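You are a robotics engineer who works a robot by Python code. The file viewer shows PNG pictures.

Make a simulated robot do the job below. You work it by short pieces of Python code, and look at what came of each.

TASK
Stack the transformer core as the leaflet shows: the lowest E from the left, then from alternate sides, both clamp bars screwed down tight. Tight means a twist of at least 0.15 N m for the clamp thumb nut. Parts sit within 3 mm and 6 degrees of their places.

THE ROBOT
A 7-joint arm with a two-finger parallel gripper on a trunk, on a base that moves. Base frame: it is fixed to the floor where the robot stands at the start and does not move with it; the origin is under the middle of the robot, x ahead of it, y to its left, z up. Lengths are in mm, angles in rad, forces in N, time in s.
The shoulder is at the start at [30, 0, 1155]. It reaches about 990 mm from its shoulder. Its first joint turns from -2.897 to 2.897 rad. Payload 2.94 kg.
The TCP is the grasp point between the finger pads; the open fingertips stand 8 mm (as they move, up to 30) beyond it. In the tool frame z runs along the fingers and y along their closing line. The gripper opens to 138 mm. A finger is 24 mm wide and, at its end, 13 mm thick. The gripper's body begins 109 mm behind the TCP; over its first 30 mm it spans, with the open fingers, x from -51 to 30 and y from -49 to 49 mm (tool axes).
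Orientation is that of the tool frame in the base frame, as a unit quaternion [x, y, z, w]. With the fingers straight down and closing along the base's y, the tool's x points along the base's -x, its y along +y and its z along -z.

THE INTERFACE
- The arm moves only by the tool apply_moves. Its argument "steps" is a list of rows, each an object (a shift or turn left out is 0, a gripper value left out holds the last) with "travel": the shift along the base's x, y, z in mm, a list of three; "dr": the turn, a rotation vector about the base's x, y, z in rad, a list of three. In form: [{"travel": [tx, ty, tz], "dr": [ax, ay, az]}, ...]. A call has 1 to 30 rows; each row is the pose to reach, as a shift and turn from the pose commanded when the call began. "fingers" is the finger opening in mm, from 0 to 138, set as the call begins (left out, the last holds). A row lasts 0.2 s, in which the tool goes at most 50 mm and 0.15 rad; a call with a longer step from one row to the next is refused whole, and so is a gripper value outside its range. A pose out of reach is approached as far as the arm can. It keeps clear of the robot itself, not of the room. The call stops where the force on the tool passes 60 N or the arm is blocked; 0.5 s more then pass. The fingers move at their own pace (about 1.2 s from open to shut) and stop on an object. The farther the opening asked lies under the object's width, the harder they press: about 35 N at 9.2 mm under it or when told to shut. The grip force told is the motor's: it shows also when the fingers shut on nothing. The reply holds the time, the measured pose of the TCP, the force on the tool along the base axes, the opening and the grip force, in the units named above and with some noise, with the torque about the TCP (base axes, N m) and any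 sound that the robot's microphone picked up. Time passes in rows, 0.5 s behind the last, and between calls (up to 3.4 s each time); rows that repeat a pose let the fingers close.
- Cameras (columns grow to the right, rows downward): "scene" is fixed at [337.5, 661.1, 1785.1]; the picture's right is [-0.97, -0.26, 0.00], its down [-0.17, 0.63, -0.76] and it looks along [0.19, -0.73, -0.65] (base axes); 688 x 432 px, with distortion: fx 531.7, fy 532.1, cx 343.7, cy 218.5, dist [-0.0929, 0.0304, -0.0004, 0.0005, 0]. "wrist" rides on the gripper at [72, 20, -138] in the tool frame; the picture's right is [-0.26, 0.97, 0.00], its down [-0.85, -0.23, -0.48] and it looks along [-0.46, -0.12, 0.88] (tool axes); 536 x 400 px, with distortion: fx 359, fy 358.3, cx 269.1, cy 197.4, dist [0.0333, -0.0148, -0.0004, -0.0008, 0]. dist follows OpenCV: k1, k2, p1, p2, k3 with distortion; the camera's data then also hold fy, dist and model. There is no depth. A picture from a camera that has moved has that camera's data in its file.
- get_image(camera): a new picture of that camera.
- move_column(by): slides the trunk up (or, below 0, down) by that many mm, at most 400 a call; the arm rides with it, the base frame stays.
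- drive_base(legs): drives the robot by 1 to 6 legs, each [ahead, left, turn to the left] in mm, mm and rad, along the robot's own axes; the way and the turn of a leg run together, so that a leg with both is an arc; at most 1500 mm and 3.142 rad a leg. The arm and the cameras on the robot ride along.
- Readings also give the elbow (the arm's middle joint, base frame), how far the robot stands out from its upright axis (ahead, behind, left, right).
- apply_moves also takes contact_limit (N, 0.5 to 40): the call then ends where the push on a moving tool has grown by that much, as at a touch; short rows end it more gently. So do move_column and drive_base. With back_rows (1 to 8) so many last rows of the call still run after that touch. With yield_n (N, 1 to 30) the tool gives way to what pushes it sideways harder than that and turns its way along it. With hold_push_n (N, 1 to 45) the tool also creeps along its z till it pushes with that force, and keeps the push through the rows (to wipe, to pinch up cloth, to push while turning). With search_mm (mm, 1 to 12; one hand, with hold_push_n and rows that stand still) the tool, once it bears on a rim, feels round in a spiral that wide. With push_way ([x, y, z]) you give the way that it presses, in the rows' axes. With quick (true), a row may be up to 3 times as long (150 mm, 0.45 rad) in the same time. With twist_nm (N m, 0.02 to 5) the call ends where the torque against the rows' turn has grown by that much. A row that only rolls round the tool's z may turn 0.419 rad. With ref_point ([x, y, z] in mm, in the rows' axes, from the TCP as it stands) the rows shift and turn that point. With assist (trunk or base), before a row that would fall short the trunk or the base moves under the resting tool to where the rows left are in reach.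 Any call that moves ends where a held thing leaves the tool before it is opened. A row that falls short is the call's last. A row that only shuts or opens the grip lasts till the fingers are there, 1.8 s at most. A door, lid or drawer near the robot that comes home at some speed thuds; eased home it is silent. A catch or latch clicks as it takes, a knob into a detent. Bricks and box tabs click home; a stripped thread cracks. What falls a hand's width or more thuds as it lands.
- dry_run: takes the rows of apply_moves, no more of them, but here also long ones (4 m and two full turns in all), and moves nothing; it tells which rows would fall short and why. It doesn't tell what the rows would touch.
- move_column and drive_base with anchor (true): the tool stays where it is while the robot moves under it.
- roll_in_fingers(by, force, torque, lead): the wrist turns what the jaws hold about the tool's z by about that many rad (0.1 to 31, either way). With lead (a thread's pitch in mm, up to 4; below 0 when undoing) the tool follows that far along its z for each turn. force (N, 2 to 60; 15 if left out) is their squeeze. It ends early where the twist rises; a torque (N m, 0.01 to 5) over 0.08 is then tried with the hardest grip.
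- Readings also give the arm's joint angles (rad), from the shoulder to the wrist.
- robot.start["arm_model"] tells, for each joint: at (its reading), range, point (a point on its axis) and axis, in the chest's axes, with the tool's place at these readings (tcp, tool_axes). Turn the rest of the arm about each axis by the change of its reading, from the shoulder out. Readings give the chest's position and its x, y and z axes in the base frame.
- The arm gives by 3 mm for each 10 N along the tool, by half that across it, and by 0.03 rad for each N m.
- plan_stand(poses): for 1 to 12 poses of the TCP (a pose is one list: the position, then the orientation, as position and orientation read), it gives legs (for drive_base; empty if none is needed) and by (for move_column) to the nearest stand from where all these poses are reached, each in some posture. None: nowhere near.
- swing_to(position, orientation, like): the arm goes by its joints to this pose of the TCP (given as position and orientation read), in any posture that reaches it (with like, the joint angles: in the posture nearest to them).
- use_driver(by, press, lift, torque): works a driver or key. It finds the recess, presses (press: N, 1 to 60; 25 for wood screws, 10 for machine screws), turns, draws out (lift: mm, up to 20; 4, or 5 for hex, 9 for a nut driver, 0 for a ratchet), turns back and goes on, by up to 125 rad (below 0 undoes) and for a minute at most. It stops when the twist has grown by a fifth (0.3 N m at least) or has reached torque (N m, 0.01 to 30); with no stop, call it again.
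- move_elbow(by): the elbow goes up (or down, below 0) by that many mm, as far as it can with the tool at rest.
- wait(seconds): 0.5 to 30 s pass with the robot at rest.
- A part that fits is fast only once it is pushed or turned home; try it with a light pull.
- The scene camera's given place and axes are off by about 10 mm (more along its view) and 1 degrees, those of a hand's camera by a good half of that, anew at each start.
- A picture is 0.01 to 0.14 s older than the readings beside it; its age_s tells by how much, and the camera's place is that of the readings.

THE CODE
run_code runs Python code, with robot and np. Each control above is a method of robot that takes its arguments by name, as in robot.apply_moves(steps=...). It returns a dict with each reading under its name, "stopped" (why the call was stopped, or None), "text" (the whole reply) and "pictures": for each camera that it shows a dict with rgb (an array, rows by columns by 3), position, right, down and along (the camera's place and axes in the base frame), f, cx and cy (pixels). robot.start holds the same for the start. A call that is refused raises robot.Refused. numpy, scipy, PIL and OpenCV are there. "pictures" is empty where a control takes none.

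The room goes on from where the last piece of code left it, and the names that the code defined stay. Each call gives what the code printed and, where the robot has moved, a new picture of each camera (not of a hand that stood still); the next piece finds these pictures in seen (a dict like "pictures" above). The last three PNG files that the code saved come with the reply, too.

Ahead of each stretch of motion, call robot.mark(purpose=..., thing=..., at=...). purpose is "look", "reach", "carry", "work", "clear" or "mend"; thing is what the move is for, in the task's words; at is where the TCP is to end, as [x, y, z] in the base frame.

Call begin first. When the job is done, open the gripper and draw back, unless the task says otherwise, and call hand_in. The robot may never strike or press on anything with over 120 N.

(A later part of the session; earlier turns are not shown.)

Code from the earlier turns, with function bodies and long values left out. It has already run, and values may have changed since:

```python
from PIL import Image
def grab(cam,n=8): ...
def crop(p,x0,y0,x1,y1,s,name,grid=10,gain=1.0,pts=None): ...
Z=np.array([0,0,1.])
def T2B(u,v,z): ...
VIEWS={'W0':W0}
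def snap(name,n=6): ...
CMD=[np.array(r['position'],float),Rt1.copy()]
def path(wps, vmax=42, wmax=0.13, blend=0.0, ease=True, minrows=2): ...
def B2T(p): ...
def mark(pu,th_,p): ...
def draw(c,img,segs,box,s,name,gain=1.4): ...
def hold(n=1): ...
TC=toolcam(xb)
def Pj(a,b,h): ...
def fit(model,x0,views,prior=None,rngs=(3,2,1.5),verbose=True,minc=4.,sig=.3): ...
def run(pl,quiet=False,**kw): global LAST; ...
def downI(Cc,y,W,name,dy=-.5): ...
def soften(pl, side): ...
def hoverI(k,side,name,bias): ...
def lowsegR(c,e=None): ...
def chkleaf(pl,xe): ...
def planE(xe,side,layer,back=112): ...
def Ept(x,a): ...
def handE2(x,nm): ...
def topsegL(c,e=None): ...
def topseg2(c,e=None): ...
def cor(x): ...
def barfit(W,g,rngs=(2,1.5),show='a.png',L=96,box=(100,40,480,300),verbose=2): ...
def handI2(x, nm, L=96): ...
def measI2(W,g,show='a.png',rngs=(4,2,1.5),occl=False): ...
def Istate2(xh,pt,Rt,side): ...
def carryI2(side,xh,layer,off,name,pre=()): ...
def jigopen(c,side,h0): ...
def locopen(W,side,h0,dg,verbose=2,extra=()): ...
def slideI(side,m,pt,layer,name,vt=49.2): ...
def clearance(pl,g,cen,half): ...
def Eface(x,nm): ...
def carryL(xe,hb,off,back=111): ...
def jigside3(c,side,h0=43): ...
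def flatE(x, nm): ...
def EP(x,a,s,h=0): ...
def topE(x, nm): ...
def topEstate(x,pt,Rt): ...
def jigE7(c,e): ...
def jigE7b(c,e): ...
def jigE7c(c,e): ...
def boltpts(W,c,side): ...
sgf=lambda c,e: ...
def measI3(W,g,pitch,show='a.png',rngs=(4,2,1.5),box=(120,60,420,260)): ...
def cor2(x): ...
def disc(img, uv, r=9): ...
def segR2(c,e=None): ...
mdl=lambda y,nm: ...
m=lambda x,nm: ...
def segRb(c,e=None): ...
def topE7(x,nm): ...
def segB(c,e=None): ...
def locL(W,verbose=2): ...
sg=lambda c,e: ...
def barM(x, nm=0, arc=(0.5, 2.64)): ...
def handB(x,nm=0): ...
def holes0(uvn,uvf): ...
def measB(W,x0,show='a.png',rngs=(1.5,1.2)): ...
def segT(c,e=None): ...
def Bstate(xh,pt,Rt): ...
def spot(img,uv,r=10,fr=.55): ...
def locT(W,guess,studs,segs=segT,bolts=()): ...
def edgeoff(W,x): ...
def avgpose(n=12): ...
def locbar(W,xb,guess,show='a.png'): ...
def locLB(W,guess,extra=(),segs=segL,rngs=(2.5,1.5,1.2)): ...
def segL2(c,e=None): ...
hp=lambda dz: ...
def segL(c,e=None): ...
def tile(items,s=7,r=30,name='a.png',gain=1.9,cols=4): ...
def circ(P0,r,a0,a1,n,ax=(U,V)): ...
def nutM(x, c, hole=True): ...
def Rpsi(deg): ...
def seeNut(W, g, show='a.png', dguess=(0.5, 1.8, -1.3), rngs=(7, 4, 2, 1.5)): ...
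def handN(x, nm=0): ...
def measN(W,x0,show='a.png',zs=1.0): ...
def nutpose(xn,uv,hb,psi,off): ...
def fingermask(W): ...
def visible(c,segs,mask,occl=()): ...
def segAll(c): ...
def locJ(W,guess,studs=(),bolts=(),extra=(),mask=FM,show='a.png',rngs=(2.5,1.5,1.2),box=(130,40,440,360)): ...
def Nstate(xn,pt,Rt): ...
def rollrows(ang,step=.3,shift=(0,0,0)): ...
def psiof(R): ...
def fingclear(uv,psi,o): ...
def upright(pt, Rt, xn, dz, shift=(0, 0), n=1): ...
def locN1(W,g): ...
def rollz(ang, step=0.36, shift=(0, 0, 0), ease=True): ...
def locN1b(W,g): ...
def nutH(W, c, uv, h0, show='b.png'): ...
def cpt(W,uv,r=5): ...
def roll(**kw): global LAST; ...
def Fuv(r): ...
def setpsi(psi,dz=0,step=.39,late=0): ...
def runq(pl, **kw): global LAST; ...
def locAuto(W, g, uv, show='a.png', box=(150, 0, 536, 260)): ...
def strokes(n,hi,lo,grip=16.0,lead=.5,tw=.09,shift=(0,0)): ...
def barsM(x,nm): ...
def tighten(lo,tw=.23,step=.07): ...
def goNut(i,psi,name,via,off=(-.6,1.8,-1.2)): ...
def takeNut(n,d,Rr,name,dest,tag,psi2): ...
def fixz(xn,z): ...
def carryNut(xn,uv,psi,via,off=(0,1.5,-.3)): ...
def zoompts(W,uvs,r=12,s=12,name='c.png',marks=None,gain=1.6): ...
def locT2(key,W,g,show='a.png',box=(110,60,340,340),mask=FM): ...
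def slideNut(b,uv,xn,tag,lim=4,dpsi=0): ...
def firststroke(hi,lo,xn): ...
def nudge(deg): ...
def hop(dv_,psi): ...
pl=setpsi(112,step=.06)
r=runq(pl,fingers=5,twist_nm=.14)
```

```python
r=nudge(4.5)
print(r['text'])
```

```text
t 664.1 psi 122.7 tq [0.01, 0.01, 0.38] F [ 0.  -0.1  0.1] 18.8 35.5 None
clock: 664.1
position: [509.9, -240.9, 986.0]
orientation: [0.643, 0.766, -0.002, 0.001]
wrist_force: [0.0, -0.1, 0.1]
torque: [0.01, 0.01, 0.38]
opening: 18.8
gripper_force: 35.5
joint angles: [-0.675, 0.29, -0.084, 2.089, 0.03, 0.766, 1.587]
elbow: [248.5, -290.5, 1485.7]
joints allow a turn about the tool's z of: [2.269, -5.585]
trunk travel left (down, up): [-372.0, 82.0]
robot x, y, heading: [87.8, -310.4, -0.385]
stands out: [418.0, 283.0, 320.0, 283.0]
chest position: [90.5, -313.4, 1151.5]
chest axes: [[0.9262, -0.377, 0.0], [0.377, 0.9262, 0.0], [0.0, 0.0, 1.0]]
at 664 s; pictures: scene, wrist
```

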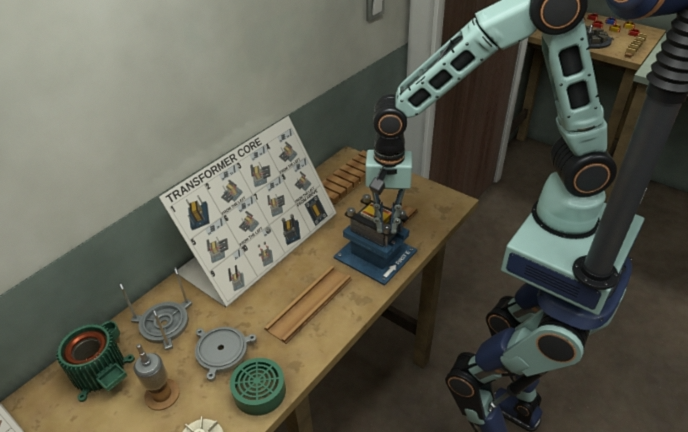

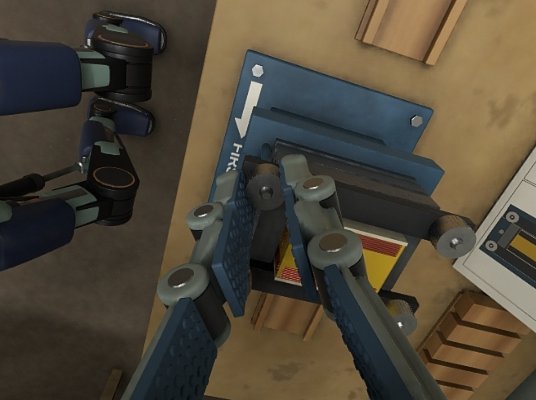

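```python
pl=hold(1)+hop((104,-64,0),152.5);print(np.array([np.r_[B2T(p[0]),psiof(p[1])] for p in pl]).round(0).tolist())
mark('reach','first thumb nut, to check its twist',Pj(52,-32,85))
r=run(pl,fingers=34)
W=snap('C1a')
xx=fit(lambda x,nm:circ(np.array(x[:3]),10,0,2*np.pi,18,(np.array([1,0,0]),np.array([0,1,0]))),[-.6,-.4,22.5],[('n',TC,W['f32'])],rngs=(5,3,1.5),minc=2,prior=lambda x:np.r_[(x[2]-22.5)/1.]);print('nut in tool',xx.round(2))
draw(TC,W['rgb'],circ(np.array(xx[:3]),10,0,2*np.pi,18,(np.array([1,0,0]),np.array([0,1,0]))),(200,130,340,260),7,'a.png',gain=1.6)
```

```text
[[-51.0, 32.0, 989.0, 122.0], [-51.0, 32.0, 989.0, 122.0], [-51.0, 32.0, 993.0, 122.0], [-51.0, 32.0, 1007.0, 122.0], [-42.0, 26.0, 1012.0, 125.0], [-25.0, 16.0, 1013.0, 130.0], [-5.0, 4.0, 1013.0, 135.0], [14.0, -8.0, 1013.0, 141.0], [33.0, -20.0, 1013.0, 147.0], [47.0, -29.0, 1010.0, 151.0], [53.0, -32.0, 1007.0, 152.0], [53.0, -32.0, 1001.0, 152.0], [53.0, -32.0, 994.0, 152.0], [53.0, -32.0, 990.0, 152.0], [53.0, -32.0, 989.0, 152.0]]
t 667.7 stop None cmd [ 53.4 -32.4 989.1] read-cmd [-1.7  0.6 -2. ] F [0.4 0.4 0.3] tq [0.0, 0.02, 0.0] open 33.5 0.2 q [-0.4, 0.43, -0.05, 1.87, 0.03, 0.84, 0.83]
n 36 med|r| 0.15 
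nut in tool [-0.96 -0.61 22.42]
at 668 s; pictures: scene, wrist, a.png
```

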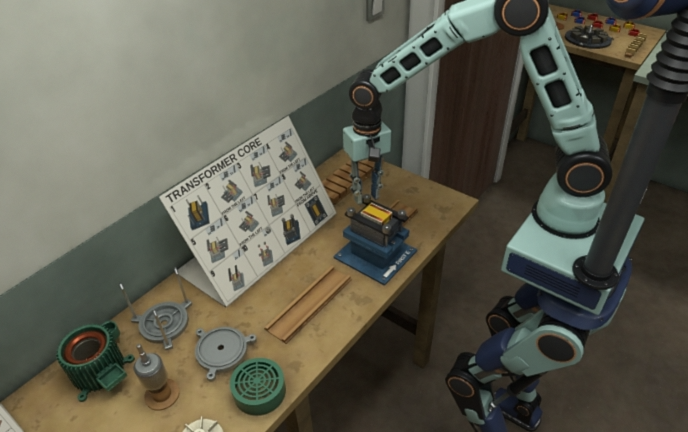

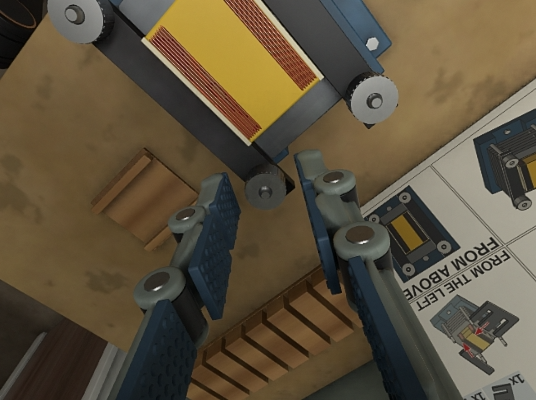

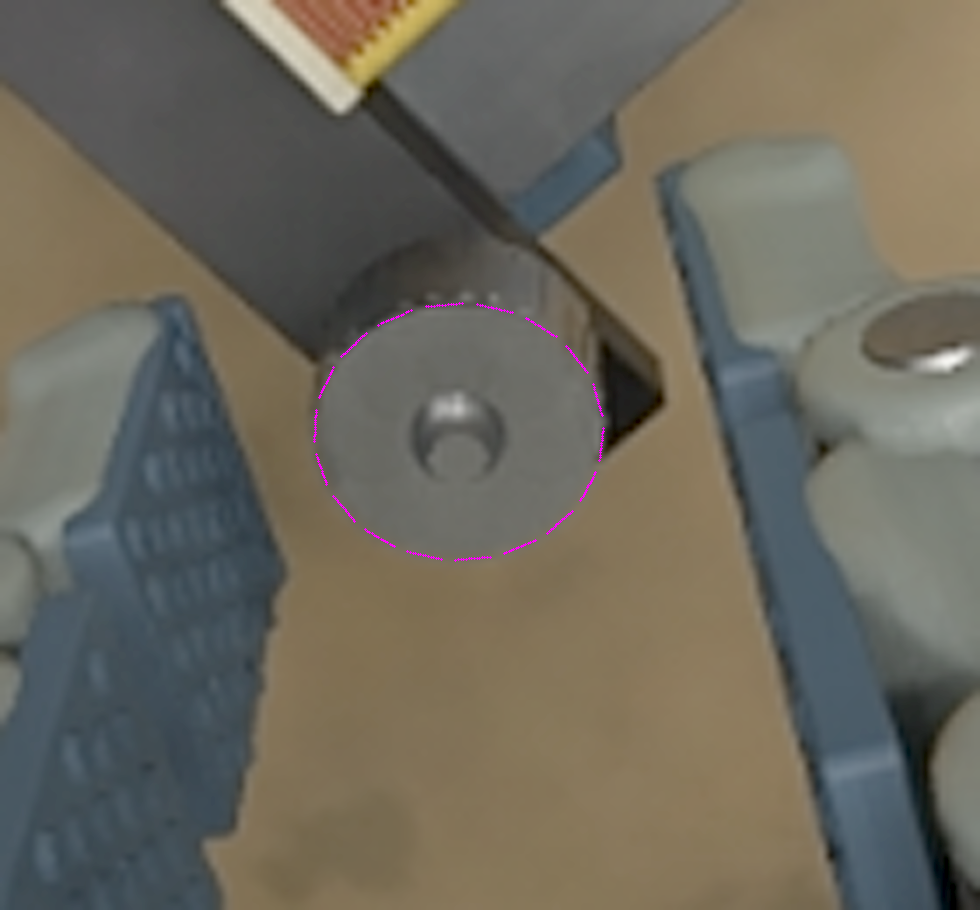

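```python
mark('work','first thumb nut, twist checked',Pj(52,-32,85))
pl=hold(3)+setpsi(psiof(CMD[1])-5,step=.05)
r=runq(pl+[pl[-1]],fingers=5);print(r['text'])
```

```text
clock: 669.5
position: [580.8, -338.3, 986.0]
orientation: [0.458, 0.889, 0.001, 0.002]
wrist_force: [0.1, 0.3, 0.5]
torque: [-0.04, -0.02, 0.33]
opening: 19.2
gripper_force: 35.0
joint angles: [-0.41, 0.424, -0.066, 1.878, 0.033, 0.838, 0.895]
elbow: [296.5, -323.5, 1466.6]
joints allow a turn about the tool's z of: [2.967, -4.712]
trunk travel left (down, up): [-372.0, 82.0]
robot x, y, heading: [87.8, -310.4, -0.385]
stands out: [516.0, 283.0, 283.0, 283.0]
chest position: [90.5, -313.4, 1151.5]
chest axes: [[0.9262, -0.377, 0.0], [0.377, 0.9262, 0.0], [0.0, 0.0, 1.0]]
at 670 s; pictures: scene, wrist
```

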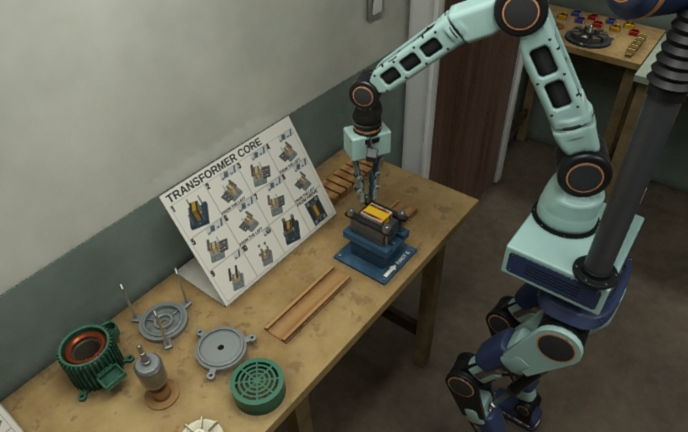

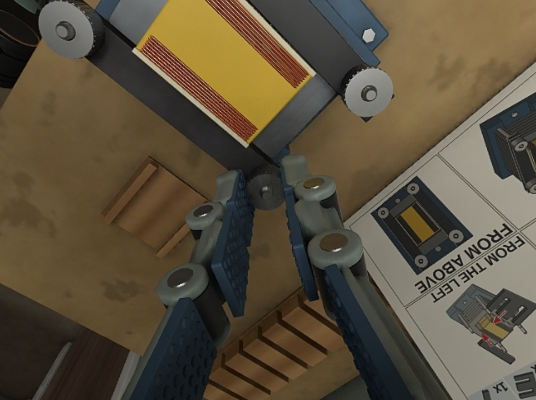

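```python
c0=B2T(CMD[0]);sv=CMD[0].copy();R=CMD[1].copy()
pre=hold(2)+[(CMD[0]+Z*5,R),(CMD[0]+Z*22,R)];CMD[0]=pre[-1][0]
pl=pre+path([(T2B(40,-32,1050),R),(T2B(0,-28,1110),R)],blend=1,vmax=36);CMD[0]=sv
mark('clear','finished transformer core',pl[-1][0])
r=run(pl,fingers=60)
W=snap('END');S=grab('scene',8)
crop(W,130,0,430,230,3.8,'a.png',gain=1.4,grid=0);crop(S,300,150,470,300,6,'b.png',gain=1.3,grid=0)
Image.fromarray(np.hstack([VIEWS['S0']['rgb'],S['rgb']])).save('c.png')
```

```text
t 672.2 stop None cmd [   0.  -28. 1110.] read-cmd [-2.6 -0.8 -4.4] F [-0.9  0.7  0.8] tq [0.02, -0.01, 0.0] open 59.9 0.1 q [-0.47, 0.15, -0.06, 1.88, 0.0, 1.11, 0.99]
at 672 s; pictures: scene, wrist, a.png, b.png, c.png
```

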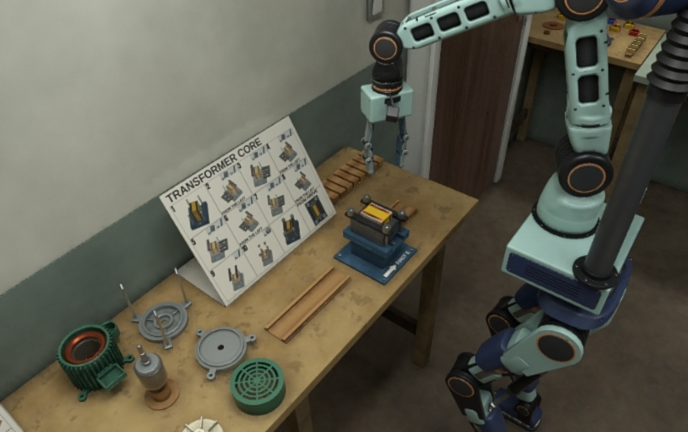

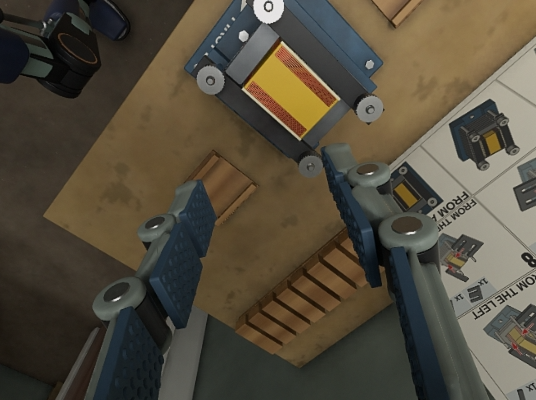

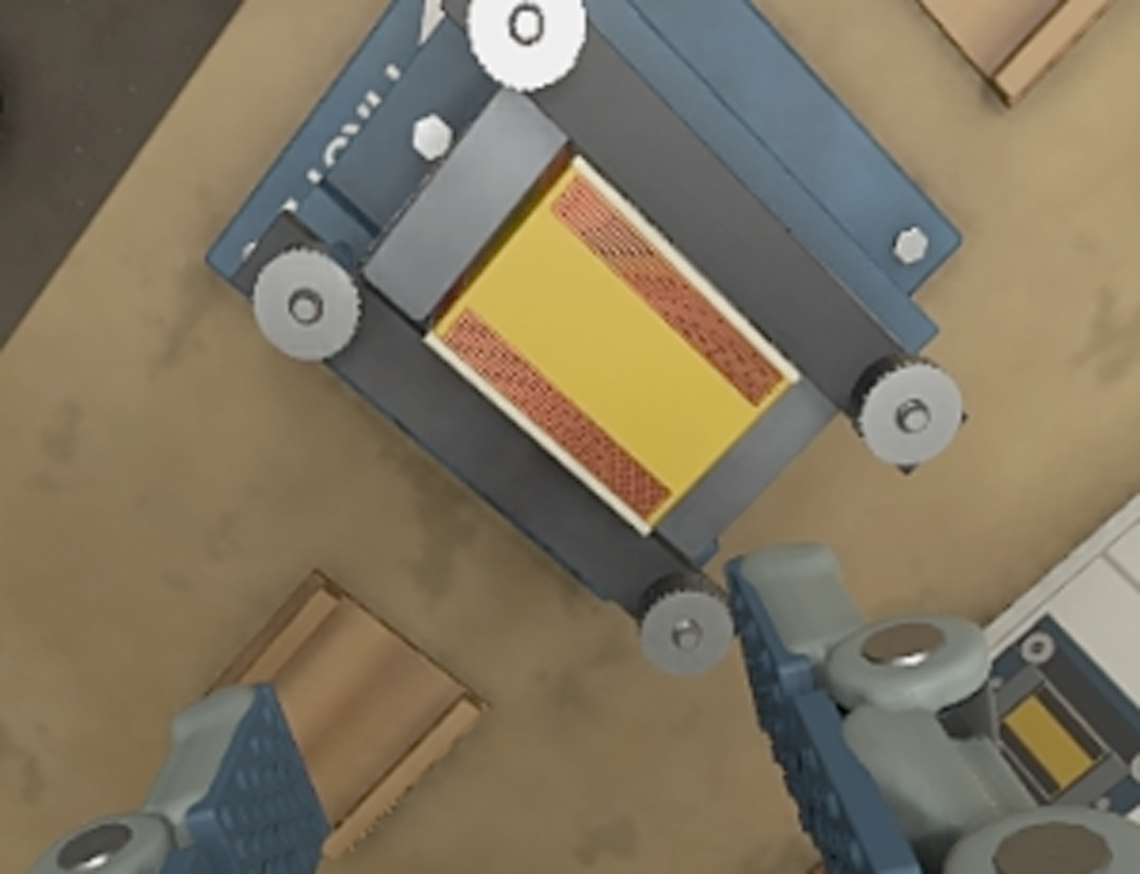

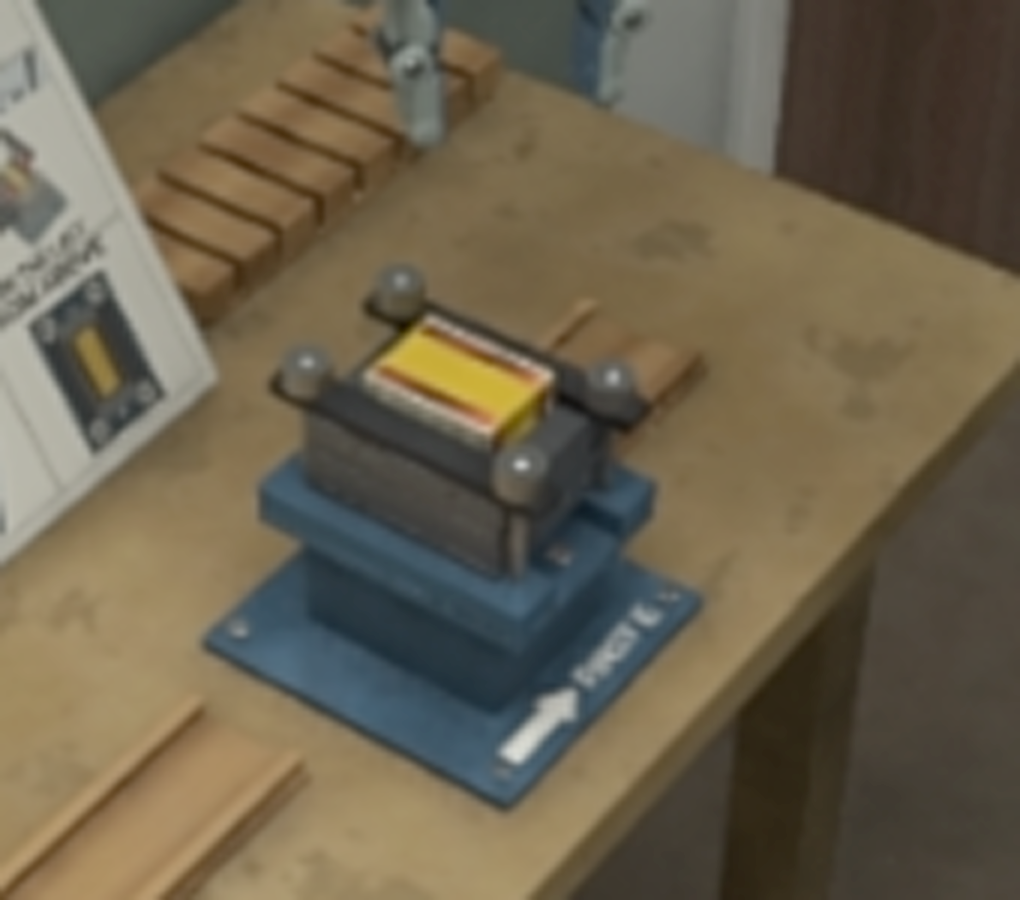

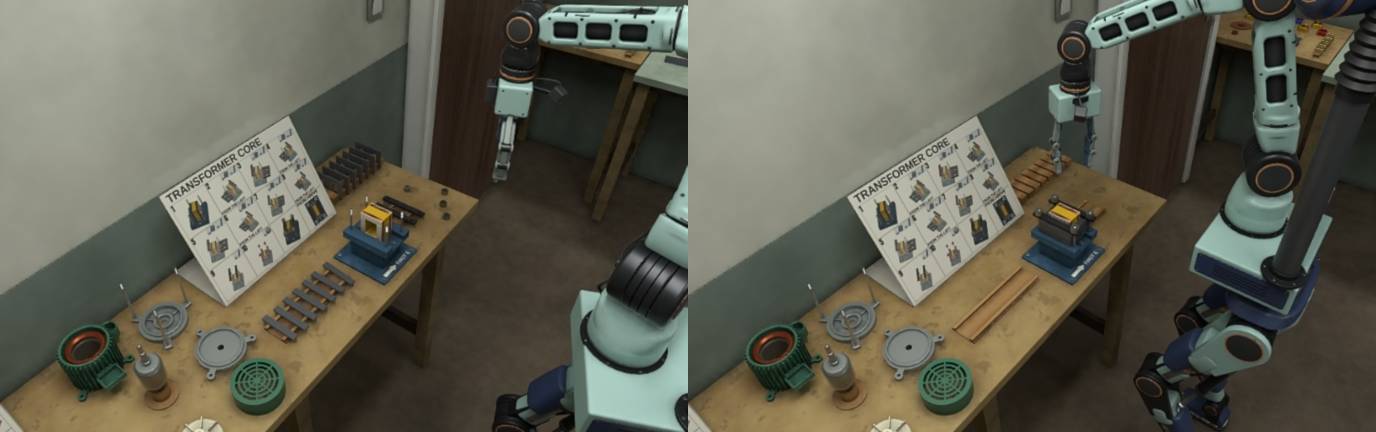

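Request:
hand_in()

```text
Handed in.
```

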